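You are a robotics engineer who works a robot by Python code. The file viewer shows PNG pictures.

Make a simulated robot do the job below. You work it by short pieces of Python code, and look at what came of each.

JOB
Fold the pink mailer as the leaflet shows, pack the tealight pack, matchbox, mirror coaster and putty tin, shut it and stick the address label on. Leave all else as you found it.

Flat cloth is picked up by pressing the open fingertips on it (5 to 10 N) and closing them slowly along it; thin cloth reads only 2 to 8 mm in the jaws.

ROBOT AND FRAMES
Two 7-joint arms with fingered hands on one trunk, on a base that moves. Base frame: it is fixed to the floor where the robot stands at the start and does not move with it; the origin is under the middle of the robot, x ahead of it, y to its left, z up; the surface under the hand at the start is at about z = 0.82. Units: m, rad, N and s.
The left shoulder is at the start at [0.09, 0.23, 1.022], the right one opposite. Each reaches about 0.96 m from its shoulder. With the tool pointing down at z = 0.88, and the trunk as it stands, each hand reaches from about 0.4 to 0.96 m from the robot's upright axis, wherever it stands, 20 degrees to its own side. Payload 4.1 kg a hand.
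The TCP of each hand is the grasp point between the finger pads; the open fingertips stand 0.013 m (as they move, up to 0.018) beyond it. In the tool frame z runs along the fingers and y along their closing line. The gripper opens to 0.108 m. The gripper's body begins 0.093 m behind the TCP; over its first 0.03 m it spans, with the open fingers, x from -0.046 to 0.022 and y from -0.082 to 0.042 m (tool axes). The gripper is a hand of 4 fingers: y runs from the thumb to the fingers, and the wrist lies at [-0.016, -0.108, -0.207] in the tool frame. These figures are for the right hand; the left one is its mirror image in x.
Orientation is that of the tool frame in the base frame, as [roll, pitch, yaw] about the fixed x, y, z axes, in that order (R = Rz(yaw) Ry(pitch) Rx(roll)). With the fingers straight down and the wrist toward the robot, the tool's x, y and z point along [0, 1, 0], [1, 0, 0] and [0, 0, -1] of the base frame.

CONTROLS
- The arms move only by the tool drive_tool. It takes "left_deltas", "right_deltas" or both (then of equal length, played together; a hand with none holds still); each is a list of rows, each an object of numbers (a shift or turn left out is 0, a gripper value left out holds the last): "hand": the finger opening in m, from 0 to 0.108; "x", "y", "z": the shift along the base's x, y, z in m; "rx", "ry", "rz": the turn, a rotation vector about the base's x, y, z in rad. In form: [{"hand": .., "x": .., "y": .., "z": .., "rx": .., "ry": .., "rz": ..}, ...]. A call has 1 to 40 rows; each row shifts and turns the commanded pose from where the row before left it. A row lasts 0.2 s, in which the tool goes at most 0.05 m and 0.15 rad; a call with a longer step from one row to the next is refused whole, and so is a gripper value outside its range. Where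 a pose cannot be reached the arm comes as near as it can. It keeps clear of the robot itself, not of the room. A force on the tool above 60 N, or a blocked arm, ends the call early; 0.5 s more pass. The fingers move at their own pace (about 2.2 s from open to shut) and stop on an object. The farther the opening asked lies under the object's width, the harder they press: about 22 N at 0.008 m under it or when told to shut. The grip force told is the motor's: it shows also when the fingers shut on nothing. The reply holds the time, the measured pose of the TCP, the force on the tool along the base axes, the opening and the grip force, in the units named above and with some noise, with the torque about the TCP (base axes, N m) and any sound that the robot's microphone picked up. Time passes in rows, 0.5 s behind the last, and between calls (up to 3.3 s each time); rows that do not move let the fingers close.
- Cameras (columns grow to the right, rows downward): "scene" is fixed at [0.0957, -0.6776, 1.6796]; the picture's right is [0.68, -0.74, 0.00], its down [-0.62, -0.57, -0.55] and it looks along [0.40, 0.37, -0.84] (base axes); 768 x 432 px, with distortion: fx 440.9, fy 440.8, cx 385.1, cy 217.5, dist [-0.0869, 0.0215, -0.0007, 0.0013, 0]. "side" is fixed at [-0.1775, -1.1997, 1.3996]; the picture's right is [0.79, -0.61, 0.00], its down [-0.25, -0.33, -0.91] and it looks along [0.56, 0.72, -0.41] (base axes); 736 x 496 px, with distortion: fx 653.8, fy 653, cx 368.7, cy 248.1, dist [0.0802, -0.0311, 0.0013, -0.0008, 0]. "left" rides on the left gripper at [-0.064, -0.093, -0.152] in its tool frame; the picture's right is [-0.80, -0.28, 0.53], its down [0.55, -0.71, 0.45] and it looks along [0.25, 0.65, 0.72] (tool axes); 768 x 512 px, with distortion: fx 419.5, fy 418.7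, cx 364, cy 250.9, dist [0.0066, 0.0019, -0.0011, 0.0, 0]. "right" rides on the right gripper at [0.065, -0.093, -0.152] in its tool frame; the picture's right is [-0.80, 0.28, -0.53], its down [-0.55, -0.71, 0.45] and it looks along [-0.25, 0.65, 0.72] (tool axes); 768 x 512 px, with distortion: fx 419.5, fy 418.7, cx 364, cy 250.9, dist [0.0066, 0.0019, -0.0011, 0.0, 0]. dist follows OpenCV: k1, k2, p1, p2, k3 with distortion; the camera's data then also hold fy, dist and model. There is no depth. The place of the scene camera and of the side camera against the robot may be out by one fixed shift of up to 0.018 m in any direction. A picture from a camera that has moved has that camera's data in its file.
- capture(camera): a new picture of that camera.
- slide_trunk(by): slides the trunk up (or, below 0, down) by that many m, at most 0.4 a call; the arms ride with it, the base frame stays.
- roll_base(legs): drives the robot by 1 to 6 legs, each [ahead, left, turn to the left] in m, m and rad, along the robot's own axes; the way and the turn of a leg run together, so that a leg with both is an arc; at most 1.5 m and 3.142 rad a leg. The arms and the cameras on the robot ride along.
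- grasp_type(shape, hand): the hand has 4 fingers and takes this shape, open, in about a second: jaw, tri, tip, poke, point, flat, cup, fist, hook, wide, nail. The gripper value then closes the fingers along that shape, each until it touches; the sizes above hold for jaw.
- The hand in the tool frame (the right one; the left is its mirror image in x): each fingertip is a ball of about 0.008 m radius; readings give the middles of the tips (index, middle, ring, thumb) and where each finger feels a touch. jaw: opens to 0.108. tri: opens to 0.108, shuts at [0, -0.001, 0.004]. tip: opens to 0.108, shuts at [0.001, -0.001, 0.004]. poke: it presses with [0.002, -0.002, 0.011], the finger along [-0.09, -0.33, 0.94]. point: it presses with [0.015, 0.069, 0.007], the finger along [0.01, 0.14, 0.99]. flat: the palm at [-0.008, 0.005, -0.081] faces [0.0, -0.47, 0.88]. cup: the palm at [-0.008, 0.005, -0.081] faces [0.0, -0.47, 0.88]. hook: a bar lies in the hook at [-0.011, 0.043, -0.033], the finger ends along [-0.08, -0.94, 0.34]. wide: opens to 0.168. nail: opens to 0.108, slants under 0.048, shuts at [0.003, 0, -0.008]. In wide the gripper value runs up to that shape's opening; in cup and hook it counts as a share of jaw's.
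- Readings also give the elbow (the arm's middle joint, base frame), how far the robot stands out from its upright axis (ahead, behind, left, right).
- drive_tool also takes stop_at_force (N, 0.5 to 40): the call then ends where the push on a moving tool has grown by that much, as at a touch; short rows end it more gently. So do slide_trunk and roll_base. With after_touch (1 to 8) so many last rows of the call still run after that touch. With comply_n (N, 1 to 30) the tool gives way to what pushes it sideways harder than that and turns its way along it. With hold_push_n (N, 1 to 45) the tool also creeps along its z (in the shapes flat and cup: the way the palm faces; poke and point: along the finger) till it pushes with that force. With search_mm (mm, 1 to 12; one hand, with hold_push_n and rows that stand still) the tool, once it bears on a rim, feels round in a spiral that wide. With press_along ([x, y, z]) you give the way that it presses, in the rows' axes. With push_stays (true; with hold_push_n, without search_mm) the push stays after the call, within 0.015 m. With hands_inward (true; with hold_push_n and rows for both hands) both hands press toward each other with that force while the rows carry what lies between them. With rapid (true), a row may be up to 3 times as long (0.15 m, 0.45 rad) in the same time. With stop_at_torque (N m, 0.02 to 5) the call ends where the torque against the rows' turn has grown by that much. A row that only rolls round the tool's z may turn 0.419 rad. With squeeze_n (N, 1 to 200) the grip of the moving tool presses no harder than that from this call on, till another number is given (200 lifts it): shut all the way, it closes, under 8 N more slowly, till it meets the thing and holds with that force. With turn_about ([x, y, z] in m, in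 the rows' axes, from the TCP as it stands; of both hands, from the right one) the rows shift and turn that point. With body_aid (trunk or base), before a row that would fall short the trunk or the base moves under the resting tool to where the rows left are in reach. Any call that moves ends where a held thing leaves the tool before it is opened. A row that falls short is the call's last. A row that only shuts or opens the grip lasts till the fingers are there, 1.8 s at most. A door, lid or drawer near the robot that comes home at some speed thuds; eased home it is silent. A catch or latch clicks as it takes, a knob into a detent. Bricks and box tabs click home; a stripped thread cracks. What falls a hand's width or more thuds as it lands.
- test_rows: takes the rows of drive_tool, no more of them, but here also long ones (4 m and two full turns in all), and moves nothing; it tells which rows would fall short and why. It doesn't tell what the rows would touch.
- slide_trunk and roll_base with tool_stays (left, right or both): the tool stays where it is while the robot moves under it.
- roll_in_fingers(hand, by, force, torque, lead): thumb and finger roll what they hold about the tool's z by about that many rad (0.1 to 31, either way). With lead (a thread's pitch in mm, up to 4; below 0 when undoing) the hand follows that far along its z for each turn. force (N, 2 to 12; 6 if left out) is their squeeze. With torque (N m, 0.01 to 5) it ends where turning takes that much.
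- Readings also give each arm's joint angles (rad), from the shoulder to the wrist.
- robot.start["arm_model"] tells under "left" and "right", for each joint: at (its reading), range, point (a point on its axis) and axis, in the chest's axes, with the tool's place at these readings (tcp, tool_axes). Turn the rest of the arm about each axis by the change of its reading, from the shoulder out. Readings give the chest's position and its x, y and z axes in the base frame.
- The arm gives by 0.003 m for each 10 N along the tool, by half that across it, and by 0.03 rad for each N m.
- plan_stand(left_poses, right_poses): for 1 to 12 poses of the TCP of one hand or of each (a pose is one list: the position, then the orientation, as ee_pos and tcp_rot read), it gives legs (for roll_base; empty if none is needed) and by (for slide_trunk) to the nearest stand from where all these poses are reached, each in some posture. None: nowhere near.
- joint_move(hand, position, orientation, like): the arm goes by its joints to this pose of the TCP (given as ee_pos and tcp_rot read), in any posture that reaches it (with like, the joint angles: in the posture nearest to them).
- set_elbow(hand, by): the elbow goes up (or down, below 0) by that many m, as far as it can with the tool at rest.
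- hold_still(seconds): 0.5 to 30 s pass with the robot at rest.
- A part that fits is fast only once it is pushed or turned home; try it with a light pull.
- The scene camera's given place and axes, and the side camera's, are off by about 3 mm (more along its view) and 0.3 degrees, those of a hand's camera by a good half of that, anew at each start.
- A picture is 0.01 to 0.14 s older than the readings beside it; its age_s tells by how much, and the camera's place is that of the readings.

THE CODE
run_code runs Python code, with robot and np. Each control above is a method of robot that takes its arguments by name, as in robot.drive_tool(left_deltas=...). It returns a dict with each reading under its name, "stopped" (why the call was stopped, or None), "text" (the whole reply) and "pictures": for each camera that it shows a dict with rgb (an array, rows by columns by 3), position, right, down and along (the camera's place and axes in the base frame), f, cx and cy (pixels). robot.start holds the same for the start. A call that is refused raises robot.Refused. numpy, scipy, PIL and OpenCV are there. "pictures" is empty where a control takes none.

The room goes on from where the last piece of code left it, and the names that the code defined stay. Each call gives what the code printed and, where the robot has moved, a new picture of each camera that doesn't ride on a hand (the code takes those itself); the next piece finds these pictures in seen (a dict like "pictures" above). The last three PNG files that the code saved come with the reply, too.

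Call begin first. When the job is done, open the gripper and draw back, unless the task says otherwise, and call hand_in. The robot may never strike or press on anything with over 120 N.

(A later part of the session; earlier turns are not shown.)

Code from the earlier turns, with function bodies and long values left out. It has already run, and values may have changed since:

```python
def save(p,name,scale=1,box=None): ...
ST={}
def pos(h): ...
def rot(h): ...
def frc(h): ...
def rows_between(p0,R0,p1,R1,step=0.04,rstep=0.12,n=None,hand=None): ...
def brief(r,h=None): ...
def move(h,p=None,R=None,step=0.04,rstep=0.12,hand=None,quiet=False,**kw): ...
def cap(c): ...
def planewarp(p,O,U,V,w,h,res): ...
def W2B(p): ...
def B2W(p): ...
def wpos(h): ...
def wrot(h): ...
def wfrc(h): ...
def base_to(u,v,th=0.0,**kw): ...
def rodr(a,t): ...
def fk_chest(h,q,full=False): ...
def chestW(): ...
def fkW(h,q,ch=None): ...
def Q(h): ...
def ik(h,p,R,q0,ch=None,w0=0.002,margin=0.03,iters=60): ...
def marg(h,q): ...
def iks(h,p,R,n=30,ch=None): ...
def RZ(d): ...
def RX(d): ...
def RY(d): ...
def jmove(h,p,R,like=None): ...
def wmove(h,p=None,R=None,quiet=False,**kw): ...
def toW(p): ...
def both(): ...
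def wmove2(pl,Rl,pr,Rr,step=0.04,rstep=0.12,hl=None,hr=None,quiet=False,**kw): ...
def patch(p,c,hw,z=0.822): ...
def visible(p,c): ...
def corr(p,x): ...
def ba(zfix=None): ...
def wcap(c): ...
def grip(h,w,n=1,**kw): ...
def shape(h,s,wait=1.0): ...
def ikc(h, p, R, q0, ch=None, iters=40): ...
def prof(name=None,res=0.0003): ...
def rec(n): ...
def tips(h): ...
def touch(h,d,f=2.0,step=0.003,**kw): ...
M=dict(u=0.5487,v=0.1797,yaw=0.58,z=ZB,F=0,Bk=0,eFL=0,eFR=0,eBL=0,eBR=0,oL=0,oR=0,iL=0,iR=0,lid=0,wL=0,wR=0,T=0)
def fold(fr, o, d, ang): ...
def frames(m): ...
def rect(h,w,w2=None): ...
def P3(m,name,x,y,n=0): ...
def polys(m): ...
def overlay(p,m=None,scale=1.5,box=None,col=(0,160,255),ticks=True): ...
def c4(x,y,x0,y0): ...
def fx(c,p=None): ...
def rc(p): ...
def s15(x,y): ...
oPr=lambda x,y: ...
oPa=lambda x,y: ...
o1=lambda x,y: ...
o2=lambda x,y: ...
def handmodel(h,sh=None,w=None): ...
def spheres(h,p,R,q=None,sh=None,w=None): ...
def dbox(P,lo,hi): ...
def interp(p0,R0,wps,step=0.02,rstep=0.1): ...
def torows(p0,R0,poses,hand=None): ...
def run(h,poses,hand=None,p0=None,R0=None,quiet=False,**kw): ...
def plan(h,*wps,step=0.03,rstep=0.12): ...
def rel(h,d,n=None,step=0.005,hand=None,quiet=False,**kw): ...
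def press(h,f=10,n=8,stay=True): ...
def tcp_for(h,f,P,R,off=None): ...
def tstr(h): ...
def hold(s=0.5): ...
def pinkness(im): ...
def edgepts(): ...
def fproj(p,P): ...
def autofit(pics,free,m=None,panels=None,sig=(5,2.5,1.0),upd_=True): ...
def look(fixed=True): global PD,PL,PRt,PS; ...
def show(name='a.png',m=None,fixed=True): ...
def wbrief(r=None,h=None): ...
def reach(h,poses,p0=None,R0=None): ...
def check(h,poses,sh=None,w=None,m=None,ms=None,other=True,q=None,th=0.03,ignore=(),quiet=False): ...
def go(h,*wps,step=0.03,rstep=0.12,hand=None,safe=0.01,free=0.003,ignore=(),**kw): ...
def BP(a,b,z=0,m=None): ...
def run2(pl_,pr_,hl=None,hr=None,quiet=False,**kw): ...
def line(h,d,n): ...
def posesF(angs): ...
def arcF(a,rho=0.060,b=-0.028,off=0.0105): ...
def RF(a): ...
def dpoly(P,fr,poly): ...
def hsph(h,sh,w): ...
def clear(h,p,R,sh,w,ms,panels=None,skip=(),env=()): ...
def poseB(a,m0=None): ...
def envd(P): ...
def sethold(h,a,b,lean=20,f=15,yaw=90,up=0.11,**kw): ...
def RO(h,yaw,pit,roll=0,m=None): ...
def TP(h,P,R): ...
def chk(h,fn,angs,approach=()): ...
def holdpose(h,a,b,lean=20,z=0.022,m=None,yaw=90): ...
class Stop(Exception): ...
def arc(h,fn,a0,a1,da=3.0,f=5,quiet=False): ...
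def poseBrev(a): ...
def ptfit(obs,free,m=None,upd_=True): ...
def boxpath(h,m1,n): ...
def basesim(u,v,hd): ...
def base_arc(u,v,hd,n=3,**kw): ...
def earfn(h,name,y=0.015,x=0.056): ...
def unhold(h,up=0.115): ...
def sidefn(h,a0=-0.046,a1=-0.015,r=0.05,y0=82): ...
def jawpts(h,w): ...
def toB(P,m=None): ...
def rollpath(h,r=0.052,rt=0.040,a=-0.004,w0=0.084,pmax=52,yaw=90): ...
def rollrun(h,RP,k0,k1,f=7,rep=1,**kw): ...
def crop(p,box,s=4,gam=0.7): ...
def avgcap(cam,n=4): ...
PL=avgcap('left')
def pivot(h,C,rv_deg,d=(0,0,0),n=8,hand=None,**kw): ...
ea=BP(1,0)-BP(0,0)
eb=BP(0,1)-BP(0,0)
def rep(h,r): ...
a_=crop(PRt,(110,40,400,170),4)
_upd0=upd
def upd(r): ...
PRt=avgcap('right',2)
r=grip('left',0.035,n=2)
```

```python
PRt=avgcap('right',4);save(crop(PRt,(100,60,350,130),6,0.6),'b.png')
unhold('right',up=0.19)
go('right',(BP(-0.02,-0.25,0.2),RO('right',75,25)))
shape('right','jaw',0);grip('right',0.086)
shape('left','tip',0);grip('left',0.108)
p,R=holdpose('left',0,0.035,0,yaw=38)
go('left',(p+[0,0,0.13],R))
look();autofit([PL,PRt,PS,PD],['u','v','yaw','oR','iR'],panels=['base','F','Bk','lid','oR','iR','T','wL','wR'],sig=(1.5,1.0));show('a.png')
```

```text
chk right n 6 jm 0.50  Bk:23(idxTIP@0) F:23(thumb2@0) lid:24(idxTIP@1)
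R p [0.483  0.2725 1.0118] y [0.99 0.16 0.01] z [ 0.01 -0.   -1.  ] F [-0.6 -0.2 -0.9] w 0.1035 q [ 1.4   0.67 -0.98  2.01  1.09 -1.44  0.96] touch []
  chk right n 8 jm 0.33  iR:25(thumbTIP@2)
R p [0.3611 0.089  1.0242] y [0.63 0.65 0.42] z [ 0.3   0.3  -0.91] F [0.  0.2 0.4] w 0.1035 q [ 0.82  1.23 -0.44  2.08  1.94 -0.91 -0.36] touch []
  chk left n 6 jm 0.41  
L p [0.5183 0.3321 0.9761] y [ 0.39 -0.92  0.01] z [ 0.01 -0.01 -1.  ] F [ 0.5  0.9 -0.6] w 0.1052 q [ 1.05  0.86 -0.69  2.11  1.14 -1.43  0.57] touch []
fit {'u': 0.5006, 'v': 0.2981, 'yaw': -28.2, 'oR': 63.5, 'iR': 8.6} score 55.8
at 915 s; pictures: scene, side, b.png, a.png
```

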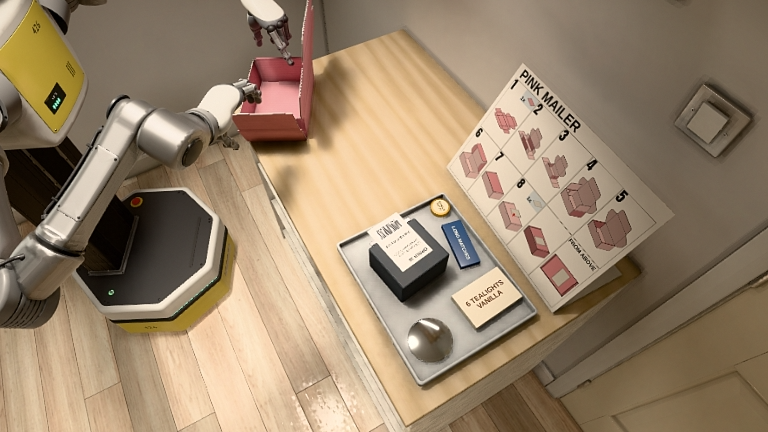

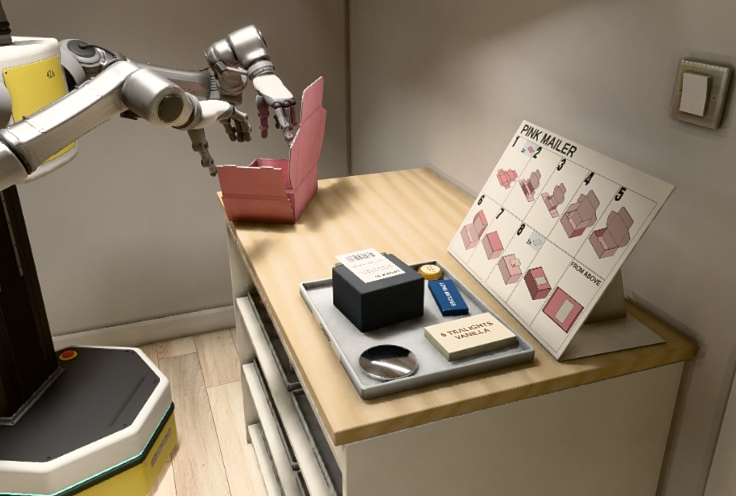

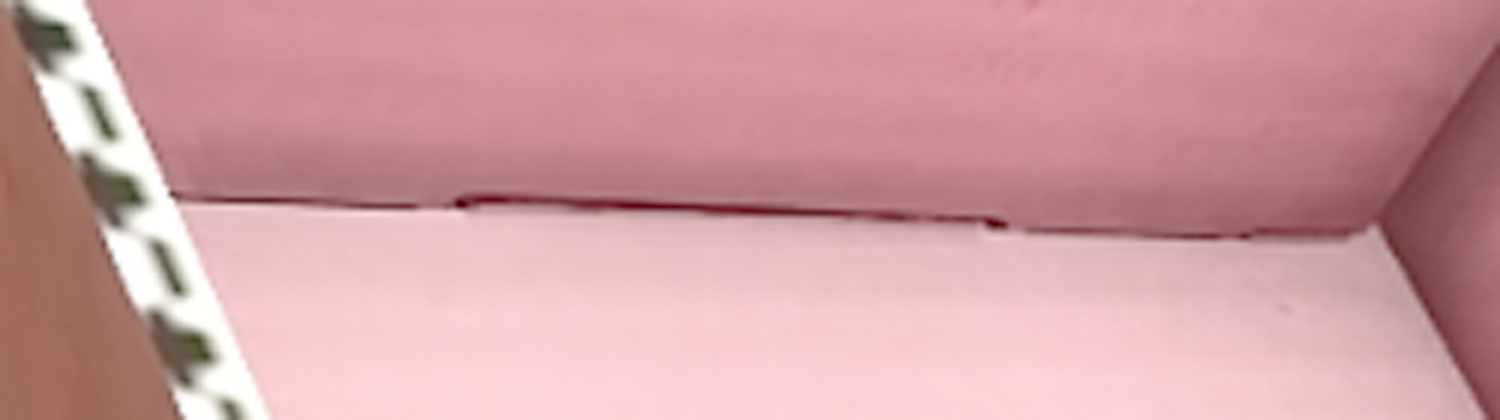

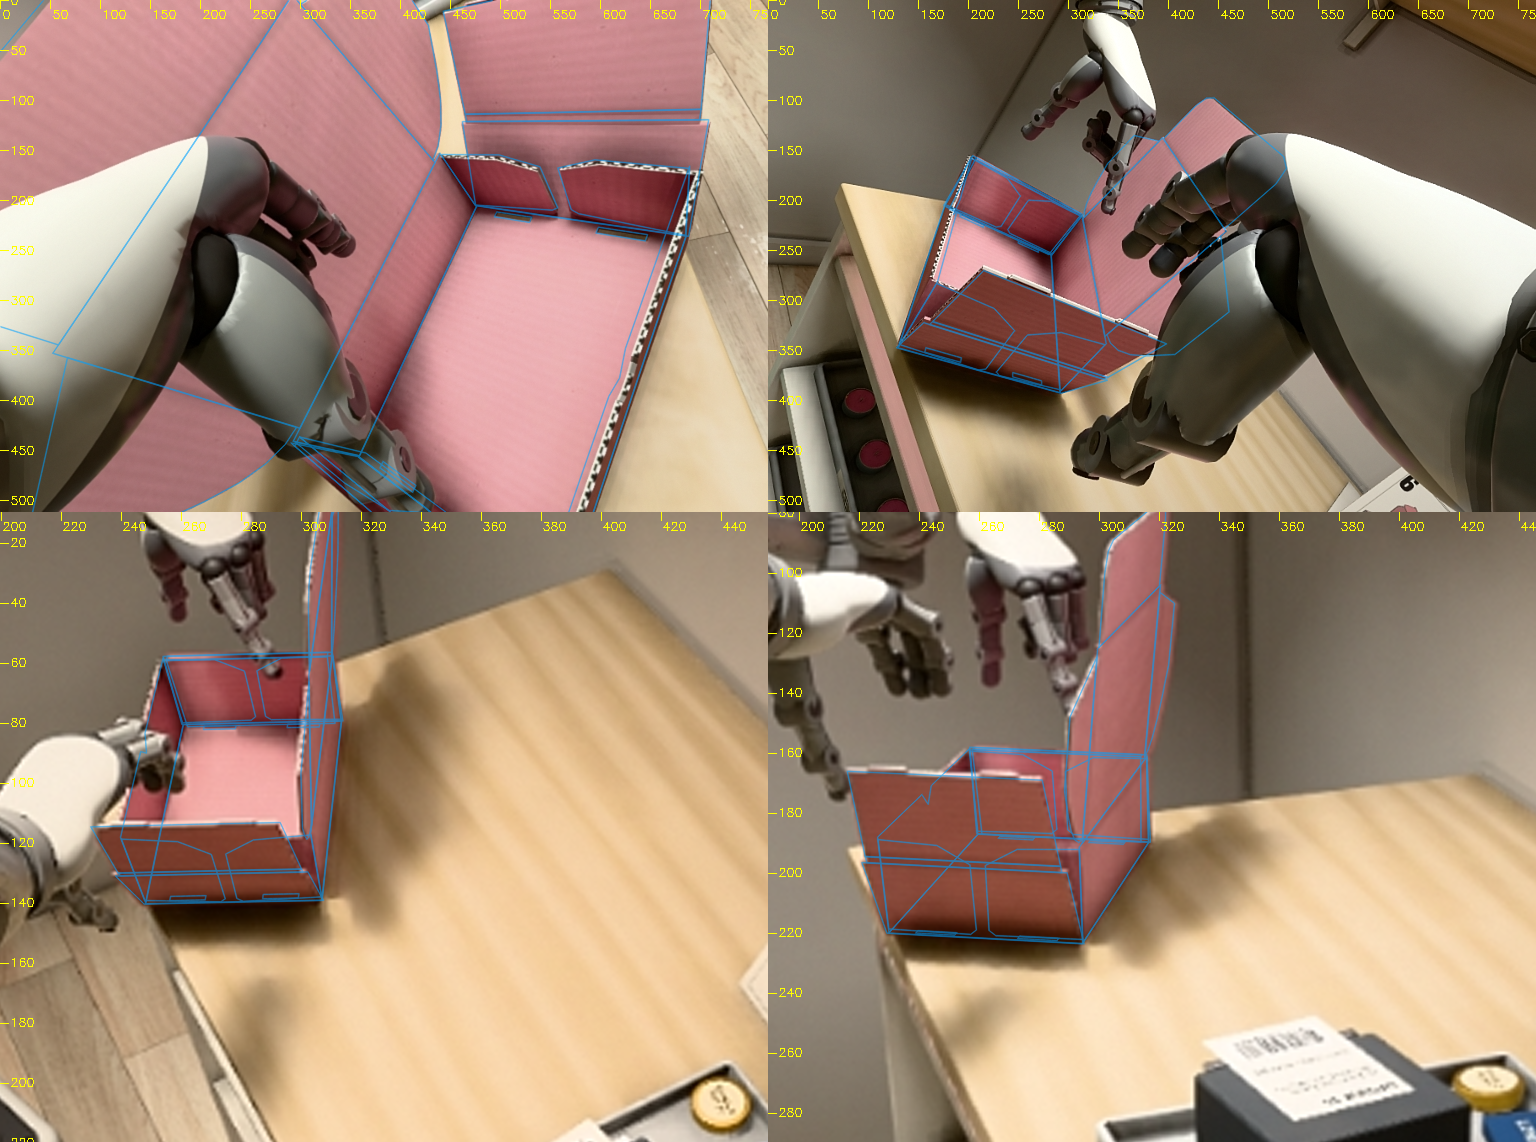

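```python
ea=BP(1,0)-BP(0,0);eb=BP(0,1)-BP(0,0)
sethold('left',0,0.035,lean=0,f=20,yaw=38,up=0.11)
RP=rollpath('right',r=0.052,rt=0.052,w0=0.088,pmax=50)
print([(k,round(x[3]['iR']),round(x[2],4)) for k,x in enumerate(RP)][22:])
p0,R0=RP[0][:2]
print(reach('right',plan('right',(p0-eb*0.03+[0,0,0.05],R0),(p0,R0))+[x[:2] for x in RP[1:28]]))
check('right',[x[:2] for x in RP],ms=[x[3] for x in RP],w=0.088,ignore=('iR','oR','sR','eFR','eBR'))
go('right',(p0-eb*0.03+[0,0,0.05],R0),(p0,R0),hand=0.088)
rollrun('right',RP,1,24)
M.update(oR=90,iR=RP[24][3]['iR']);look();show('a.png')
```

```text
chk left n 5 jm 0.41  base:11(thumbTIP@4) table:14(thumbTIP@4) Bk:22(idxTIP@4) F:23(thumb1@4) iL:23(thumbTIP@2) lid:24(idxTIP@2) sL:26(thumb2@2)
L p [0.5173 0.3292 0.8468] y [ 0.4  -0.92  0.  ] z [-0. -0. -1.] F [0.5 0.8 0. ] w 0.1052 q [ 0.85  0.79 -0.82  2.07  0.9  -1.28  0.53] touch []
L p [0.5174 0.3283 0.8308] y [ 0.4  -0.92 -0.  ] z [ 0.  0. -1.] F [-0.2  1.7 18.6] w 0.0976 q [ 0.83  0.78 -0.83  2.05  0.87 -1.26  0.52] touch [0, 3]
[[0.5432, 0.271, 0.8285], [0.5004, 0.3876, 0.8301]]
[(22, 60, 0.088), (23, 64, 0.088), (24, 68, 0.088), (25, 72, 0.088), (26, 76, 0.088), (27, 80, 0.088), (28, 84, 0.0845), (29, 88, 0.0845), (30, 92, 0.081), (31, 94, 0.0775), (32, 100, 0.074), (33, 106, 0.0705), (34, 111, 0.067), (35, 116, 0.0635), (36, 121, 0.06), (37, 126, 0.0565), (38, 130, 0.053), (39, 134, 0.0495), (40, 138, 0.046), (41, 142, 0.0425), (42, 146, 0.039), (43, 150, 0.0355), (44, 155, 0.032), (45, 159, 0.0285), (46, 163, 0.025), (47, 167, 0.0215), (48, 171, 0.018), (49, 175, 0.0145), (50, 178, 0.011)]
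True
  chk right n 51 jm 0.53  table:16(thumbTIP@39) base:20(idxTIP@50) other:39(ringTIP@38)
  chk right n 7 jm 0.49  iR:16(midTIP@6)
R p [0.3793 0.1022 0.8993] y [0.31 0.57 0.76] z [ 0.37  0.67 -0.65] F [ 0.2 -0.  -0.3] w 0.0864 q [ 0.54  0.83 -0.25  1.68  2.3  -1.14 -1.13] touch []
24 w 0.0879 gf None [[-0.0209, -0.0705, 0.115], [-0.0033, -0.0688, 0.1157], [0.0142, -0.073, 0.1181], [-0.0076, -0.1376, 0.0375]] F [ 0.  -0.1  2.3] other [ 0.6 -0.5 19.8] [0.517  0.3258 0.8311] [False, True, False, False]  []
at 932 s; pictures: scene, side, a.png
```

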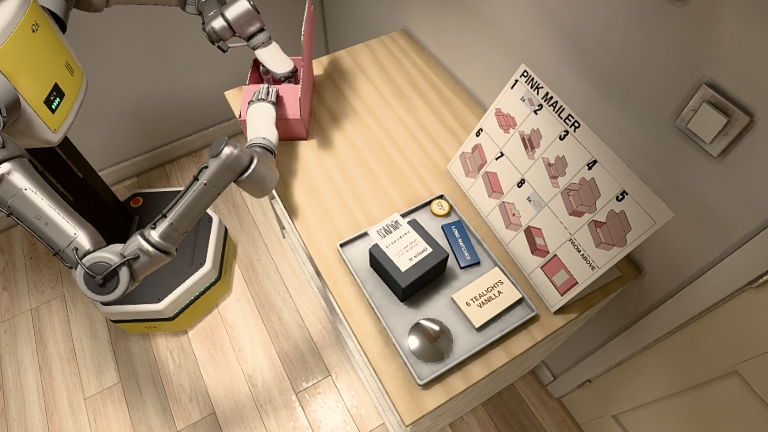

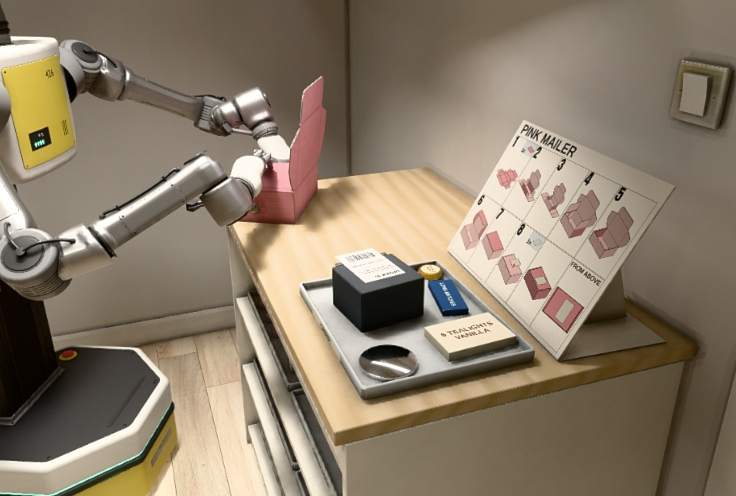

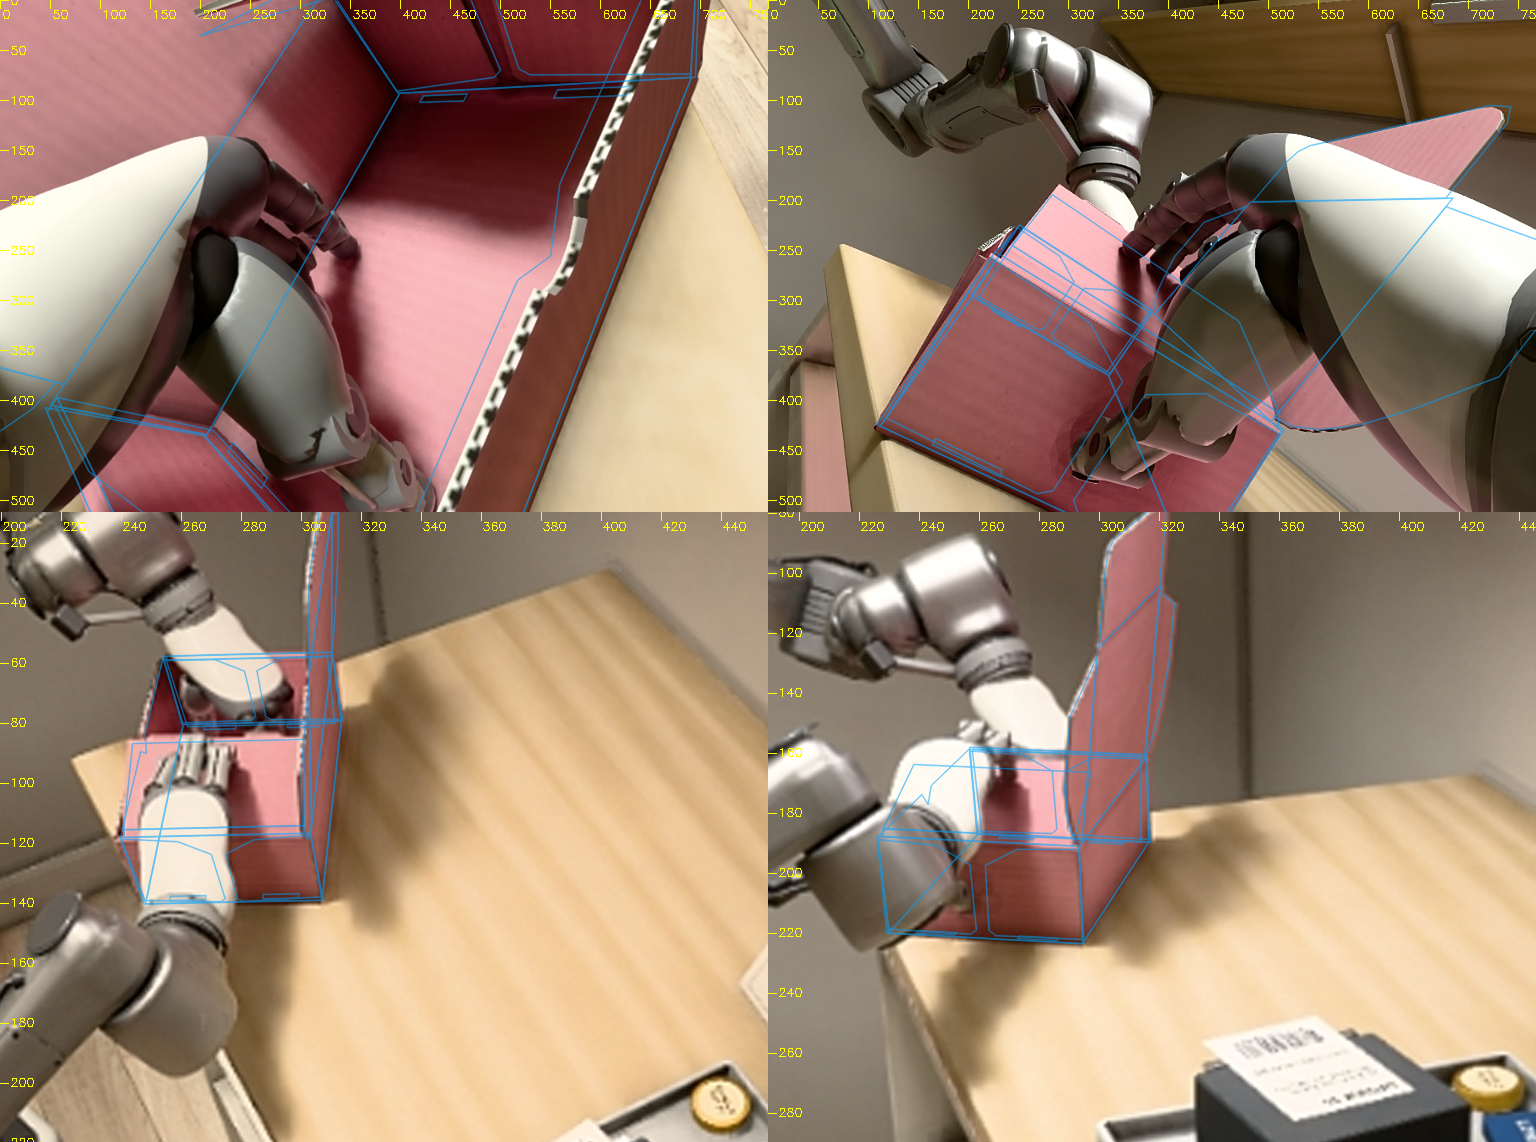

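```python
rollrun('right',RP,25,31,rep=2)
rollrun('right',RP,32,38,rep=2)
rollrun('right',RP,39,43,rep=2);print(ST['right_finger_force'])
rollrun('right',RP,44,46,rep=2);print(ST['right_finger_force'])
M.update(oR=90,iR=163);look();show('a.png')
```

```text
31 w 0.0754 gf None [[-0.0211, -0.0607, 0.0895], [-0.0044, -0.0605, 0.0888], [0.0143, -0.0624, 0.0931], [-0.0091, -0.1293, 0.0274]] F [-0.2  0.2  1.7] other [ 0.9 -0.5 21. ] [0.517  0.3258 0.8312] [True, True, False, False]  []
38 w 0.0527 gf None [[-0.0235, -0.0614, 0.0579], [-0.0045, -0.0617, 0.0574], [0.0133, -0.0673, 0.0596], [-0.0108, -0.1249, 0.0299]] F [-0.1 -0.3  1.6] other [ 1.4 -0.9 20.4] [0.517  0.3258 0.8312] [True, False, True, True]  []
43 w 0.0358 gf None [[-0.0209, -0.0772, 0.0391], [-0.0028, -0.0769, 0.0389], [0.0154, -0.0791, 0.0425], [-0.0116, -0.126, 0.0275]] F [ 0.  -0.7  2. ] other [ 0.   0.5 20.3] [0.5169 0.3258 0.8313] [True, True, False, True]  []
1.4
46 w 0.0248 gf None [[-0.0233, -0.0852, 0.0331], [-0.0061, -0.0844, 0.0325], [0.0115, -0.0852, 0.0372], [-0.0153, -0.1228, 0.0283]] F [ 1.7 -1.4  1.6] other [ 0.5 -0.3 19.8] [0.517  0.3256 0.8322] [True, True, False, True]  []
1.4
at 948 s; pictures: scene, side, a.png
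```

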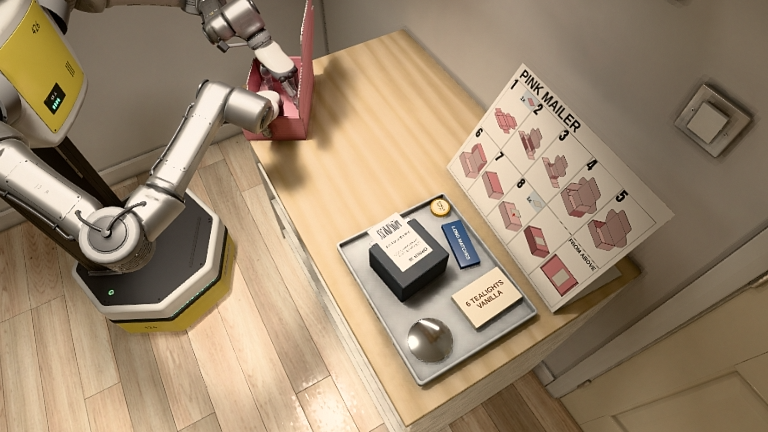

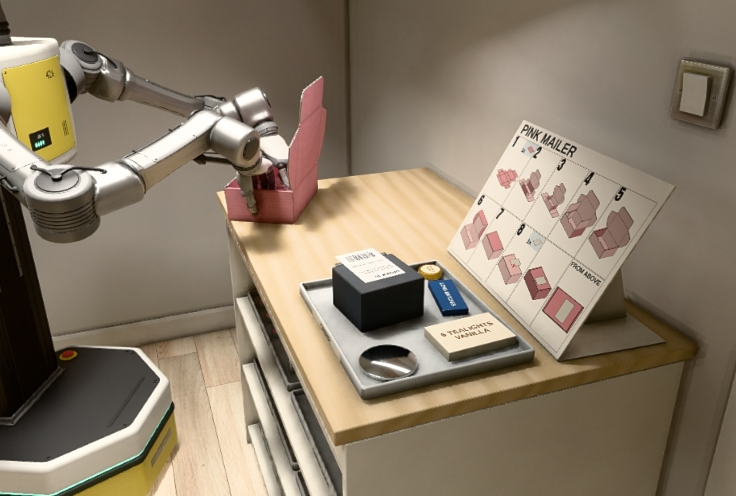

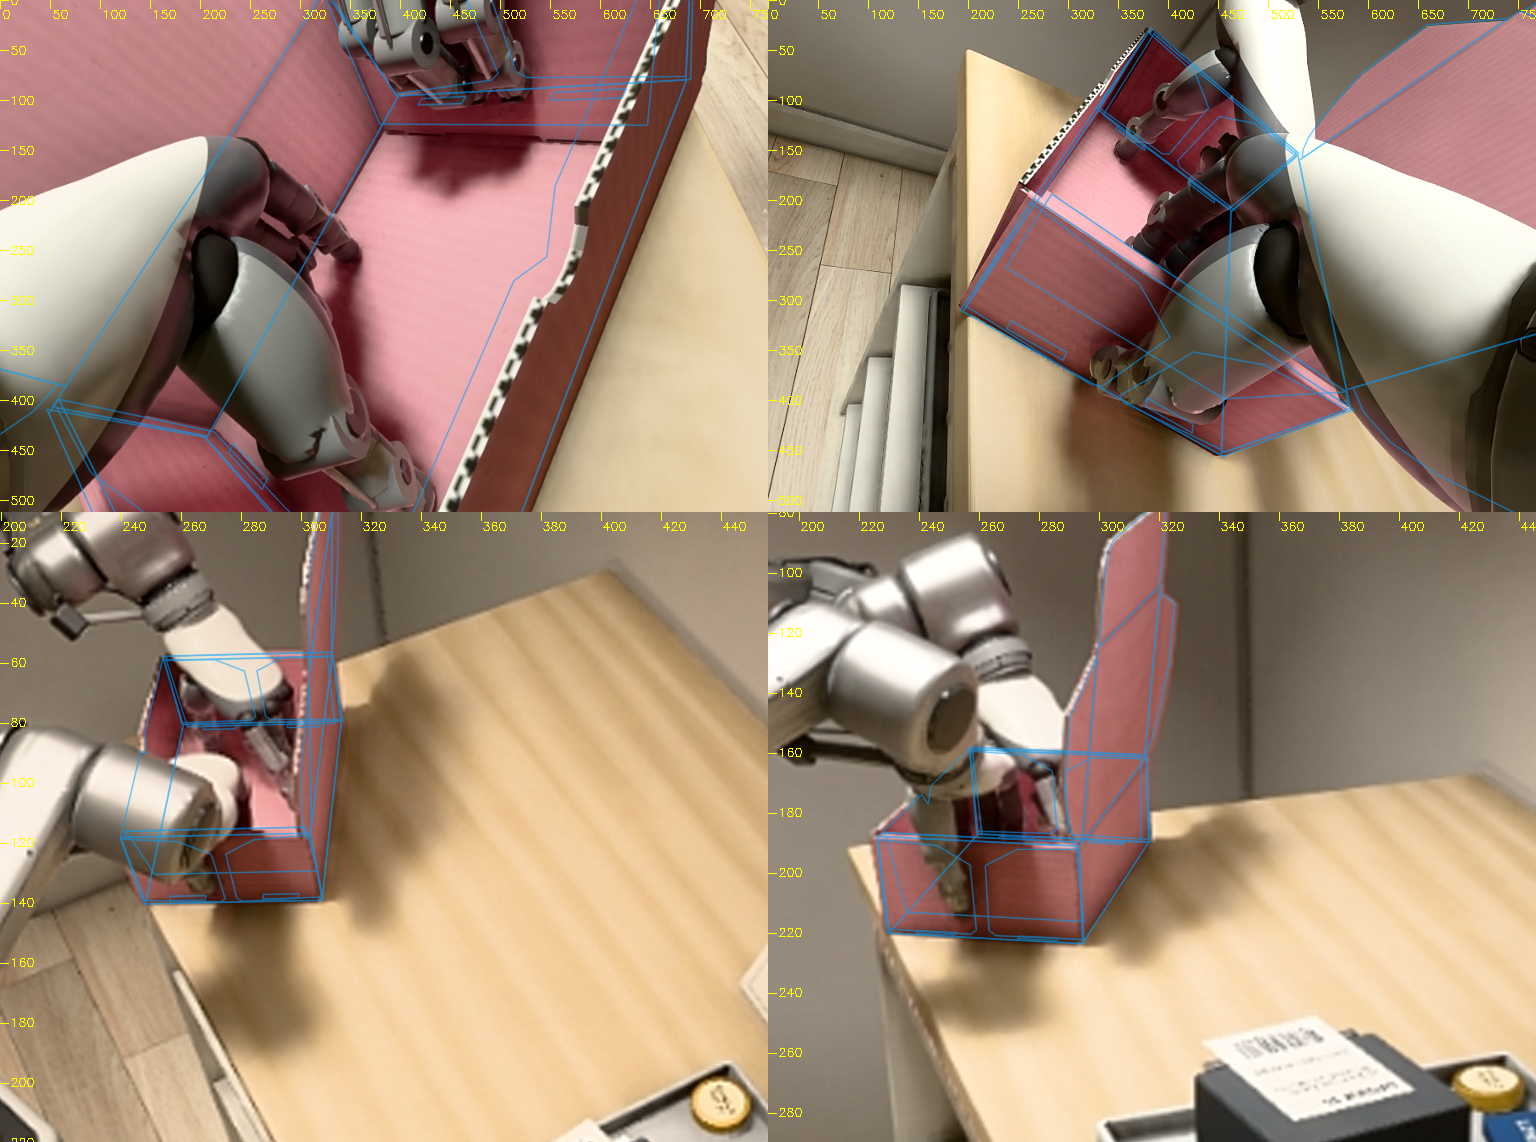

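```python
for w_,db in[(0.019,0.002),(0.0145,0.0012),(0.011,0.001),(0.0075,0.001)]:
    r=pivot('right',tips('right')[3],ea*3.2,d=np.array([0,0,0.0003])-eb*db,n=5,hand=w_);rep('right',r)
PL=avgcap('left',2);save(crop(PL,(340,40,640,170),4),'a.png')
```

```text
w 0.0232 gf 12.4 [[-0.025, -0.0872, 0.0332], [-0.0067, -0.0879, 0.035], [-0.016, -0.1238, 0.028]] F [ 1.5 -2.2  0.8] other [ 0.3  0.9 20.3]  []
w 0.0203 gf 17.1 [[-0.0242, -0.0892, 0.0358], [-0.0067, -0.0914, 0.0364], [-0.0148, -0.1228, 0.0293]] F [ 1.4  2.1 -2.5] other [-0.2  0.7 21.5]  []
w 0.0181 gf 19.7 [[-0.0254, -0.0943, 0.0382], [-0.0054, -0.0938, 0.0392], [-0.0147, -0.1227, 0.031]] F [ 0.6  1.9 -2.6] other [-1.5  0.  20.1]  []
w 0.0176 gf 22.1 [[-0.025, -0.0959, 0.0384], [-0.0069, -0.0956, 0.0399], [-0.0161, -0.1234, 0.0304]] F [ 0.3  1.3 -2.7] other [-1.   0.9 20.7]  []
at 960 s; pictures: scene, side, a.png
```

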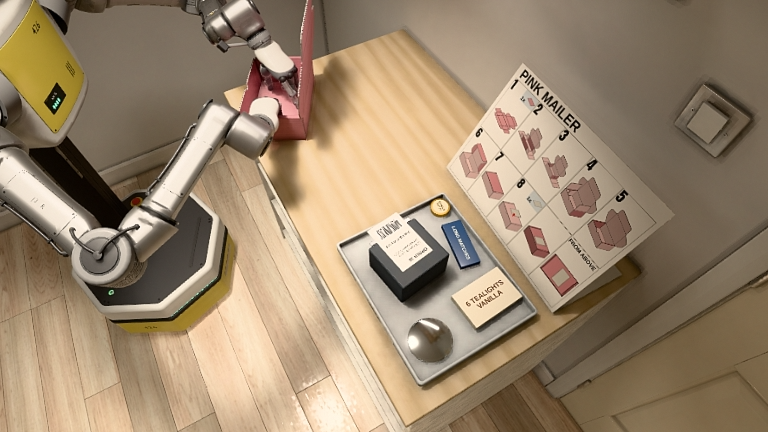

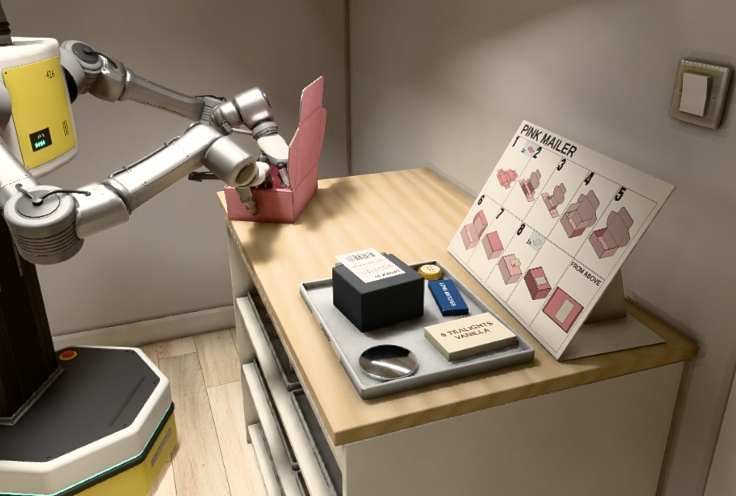

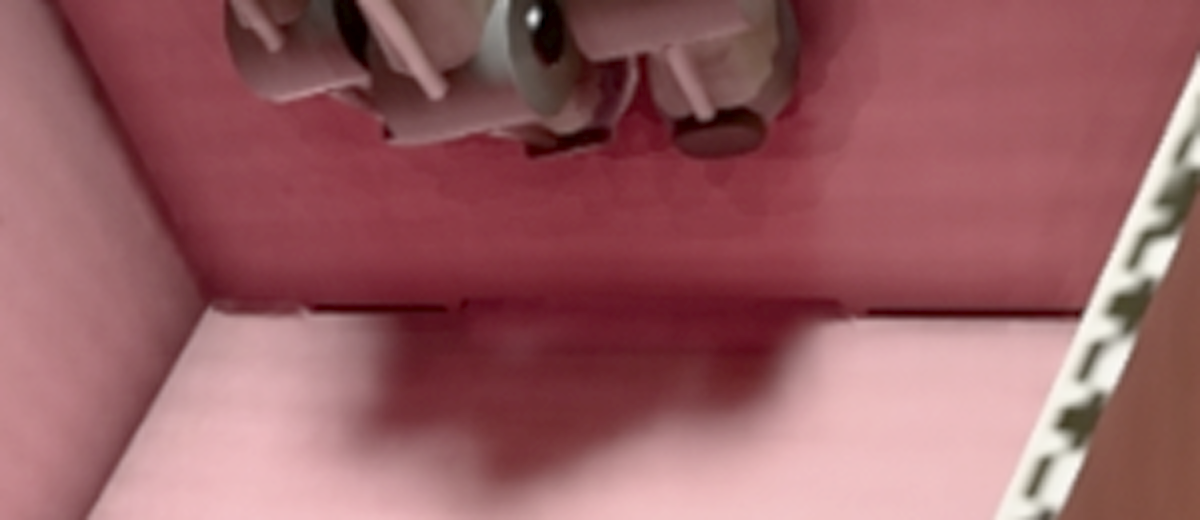

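```python
for k in range(3):
    r=pivot('right',tips('right')[3],ea*2.5,d=np.array([0,0,-0.0004])-eb*0.0015,n=4,hand=0.0);rep('right',r)
    if ST['right_grip_width']<0.0105: break
PL=avgcap('left',2);save(crop(PL,(340,40,640,170),4),'a.png')
```

```text
w 0.0168 gf 22.2 [[-0.0245, -0.098, 0.0381], [-0.0053, -0.0982, 0.0398], [-0.0156, -0.1232, 0.0299]] F [ 1.1  2.4 -3.2] other [-1.  -0.1 20.5]  []
w 0.0156 gf 22.1 [[-0.0256, -0.0995, 0.0398], [-0.0057, -0.1002, 0.04], [-0.0162, -0.1223, 0.0313]] F [ 0.9  2.5 -3. ] other [-1.3 -0.8 21.2]  []
w 0.0153 gf 22.2 [[-0.0234, -0.1036, 0.0391], [-0.0047, -0.1033, 0.0406], [-0.0149, -0.1241, 0.0308]] F [-0.1  6.8 -5. ] other [-1.3 -3.4 20.5]  []
at 968 s; pictures: scene, side, a.png
```

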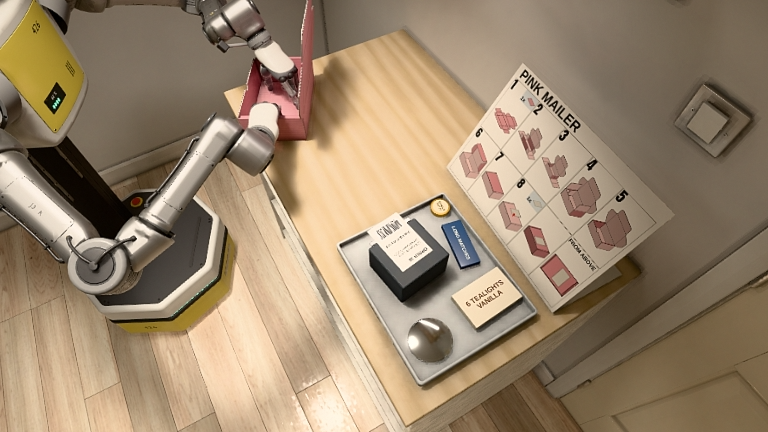

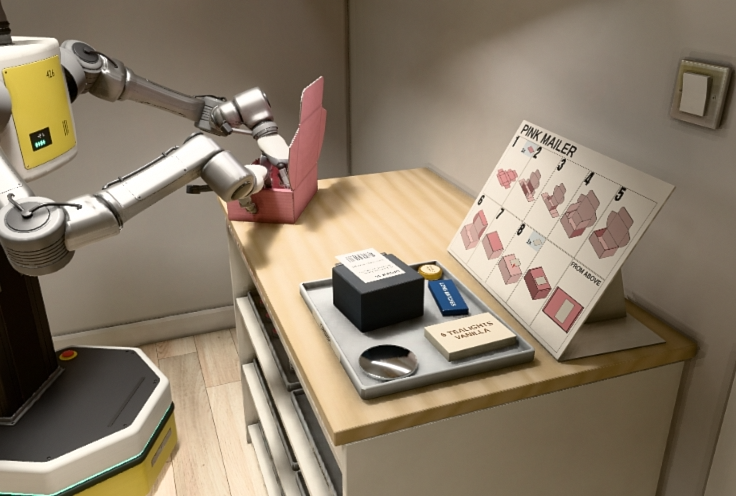

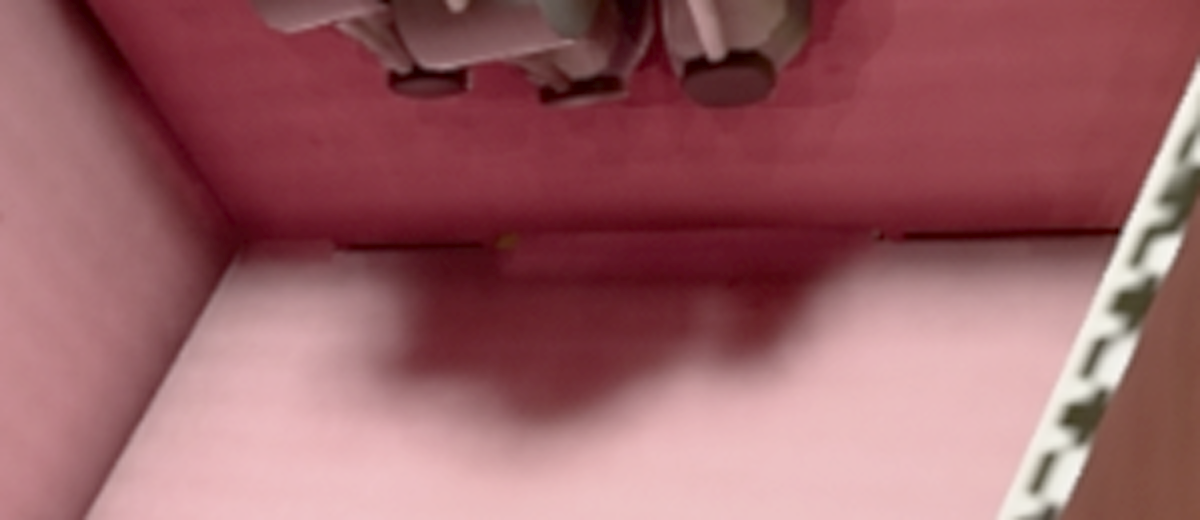

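```python
for k in range(6):
    F=wfrc('right');db=np.clip((F@eb-2.0)*0.0002,-0.001,0.001);dz=np.clip((F[2]-3.0)*0.0002,-0.001,0.001)
    r=pivot('right',tips('right')[3],-ea*4,d=np.array([0,0,dz])+eb*db,n=4);rep('right',r)
PL=avgcap('left',2);save(crop(PL,(340,40,640,170),4),'a.png')
```

```text
w 0.014 gf 22.1 [[-0.0236, -0.1032, 0.0382], [-0.0058, -0.1028, 0.0387], [-0.0148, -0.1232, 0.0319]] F [0.9 2.1 0. ] other [-1.2 -1.6 18.7]  []
w 0.0126 gf 22.2 [[-0.0242, -0.1024, 0.0371], [-0.0045, -0.1026, 0.0392], [-0.0152, -0.1234, 0.0329]] F [3.2 1.3 0.3] other [-0.9 -0.6 21. ]  []
w 0.0127 gf 22.4 [[-0.0239, -0.1026, 0.036], [-0.0055, -0.103, 0.0383], [-0.015, -0.1231, 0.0339]] F [1.1 0.7 0.7] other [-0.1 -1.6 19.9]  []
   >>> heard: click, click
w 0.0125 gf 21.9 [[-0.0246, -0.1036, 0.036], [-0.0055, -0.1028, 0.0373], [-0.015, -0.1231, 0.0343]] F [-0.1  2.2  1.8] other [ 0.6 -0.9 19.7]  ['heard: click, click']
w 0.0131 gf 21.8 [[-0.0244, -0.1034, 0.035], [-0.0061, -0.1035, 0.0353], [-0.0148, -0.1229, 0.0346]] F [-0.5  1.8  4.6] other [ 0.6 -2.1 18.5]  []
w 0.0133 gf 22.2 [[-0.0247, -0.1033, 0.0342], [-0.0064, -0.1034, 0.0344], [-0.0151, -0.1229, 0.0352]] F [1.1 2.7 5.2] other [ 1.1 -2.1 19.5]  []
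at 982 s; pictures: scene, side, a.png
```

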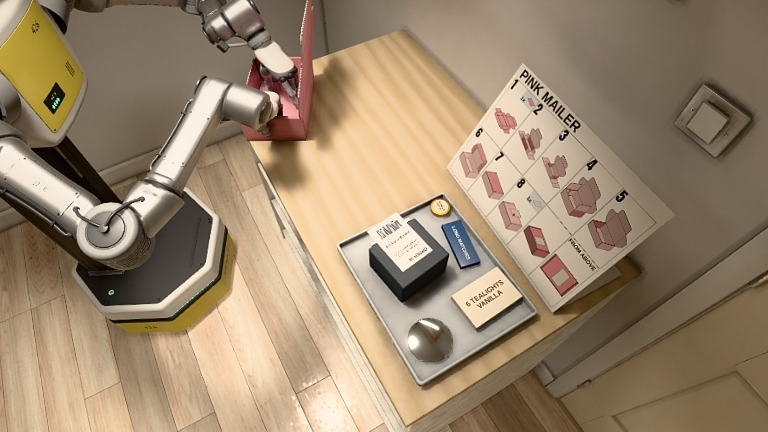

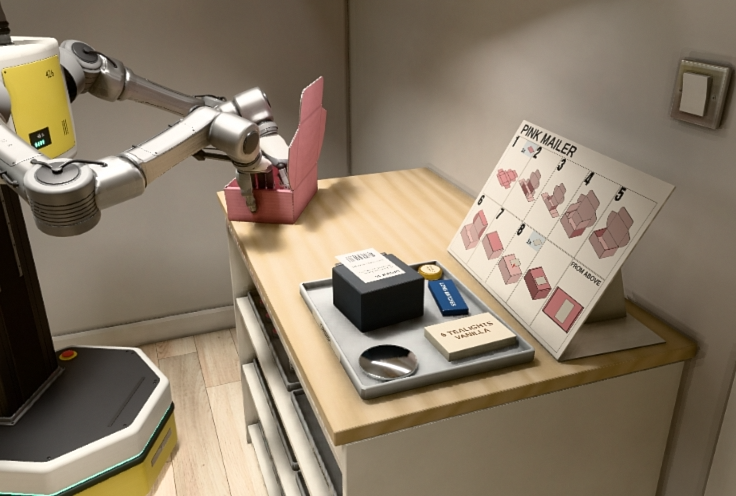

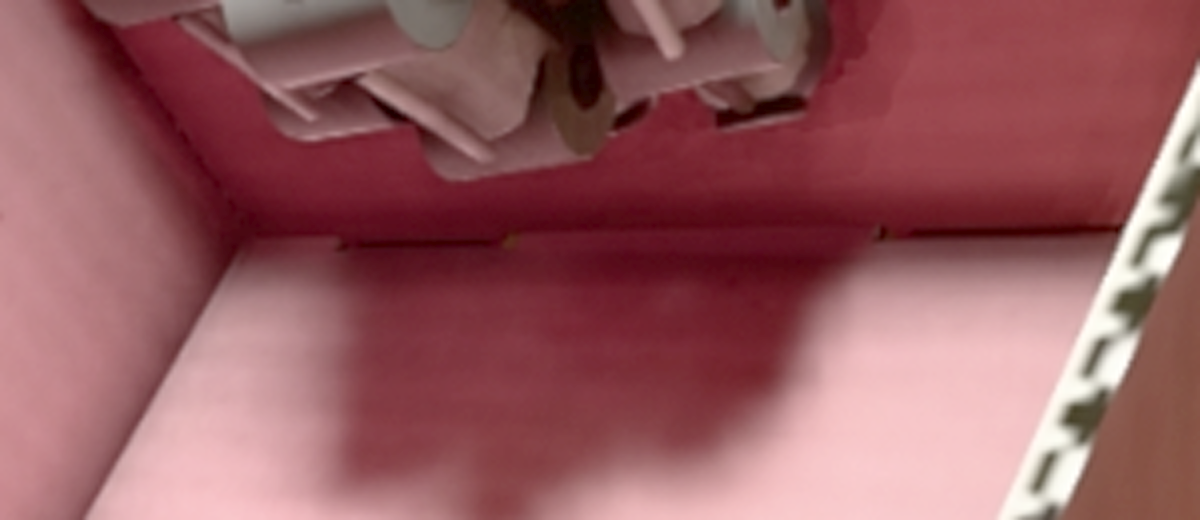

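```python
r=pivot('right',tips('right')[3],-ea*3,d=np.array([0,0,0.0003]),n=4);rep('right',r)
for w_ in(0.009,0.014,0.02,0.036):
    r=grip('right',w_,n=2);rep('right',r)
M.update(oR=90,iR=180,eFR=90,eBR=90)
go('right',(wpos('right')+[0,0,0.09],None),(BP(-0.04,-0.17,0.17),RO('right',70,10)),free=0.002)
PL=avgcap('left',4);save(crop(PL,(370,60,630,140),5,0.6),'b.png')
look();show('a.png')
```

```text
w 0.0133 gf 21.9 [[-0.0261, -0.1035, 0.0322], [-0.0078, -0.1035, 0.0326], [-0.0165, -0.1229, 0.0343]] F [-1.5  1.6  5.9] other [ 1.  -2.2 18.7]  []
w 0.0119 gf 7.6 [[-0.0249, -0.1022, 0.032], [-0.0073, -0.1028, 0.0319], [-0.017, -0.1247, 0.0321]] F [-1.3  0.3  2.2] other [-0.  -1.3 19.5]  []
w 0.0131 gf 0.0 [[-0.0241, -0.102, 0.0308], [-0.0057, -0.1035, 0.0319], [-0.0157, -0.1263, 0.0316]] F [-0.4  1.1  0.1] other [ 0.5 -0.9 20.4]  []
w 0.0187 gf 0.0 [[-0.0243, -0.099, 0.0305], [-0.0059, -0.0991, 0.0305], [-0.0135, -0.1343, 0.0298]] F [ 0.2  0.4 -0.4] other [ 0.5 -1.2 19.4]  []
w 0.0343 gf 0.1 [[-0.0239, -0.0906, 0.0305], [-0.0052, -0.0902, 0.0312], [-0.0134, -0.1424, 0.03]] F [-0.3 -0.9 -0.1] other [-1.4 -1.1 20.2]  []
  chk right n 7 jm 0.34  iR:9(idx2@0) sR:11(idx1@0) oR:14(thumbTIP@0) eFR:15(thumbTIP@0) eBR:17(ringTIP@0)
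R p [0.383  0.1678 0.9934] y [0.74 0.65 0.17] z [ 0.12  0.12 -0.99] F [ 0.2 -0.6 -0.8] w 0.0343 q [ 1.08  1.09 -0.75  2.19  1.54 -1.03  0.12] touch []
at 997 s; pictures: scene, side, b.png, a.png
```

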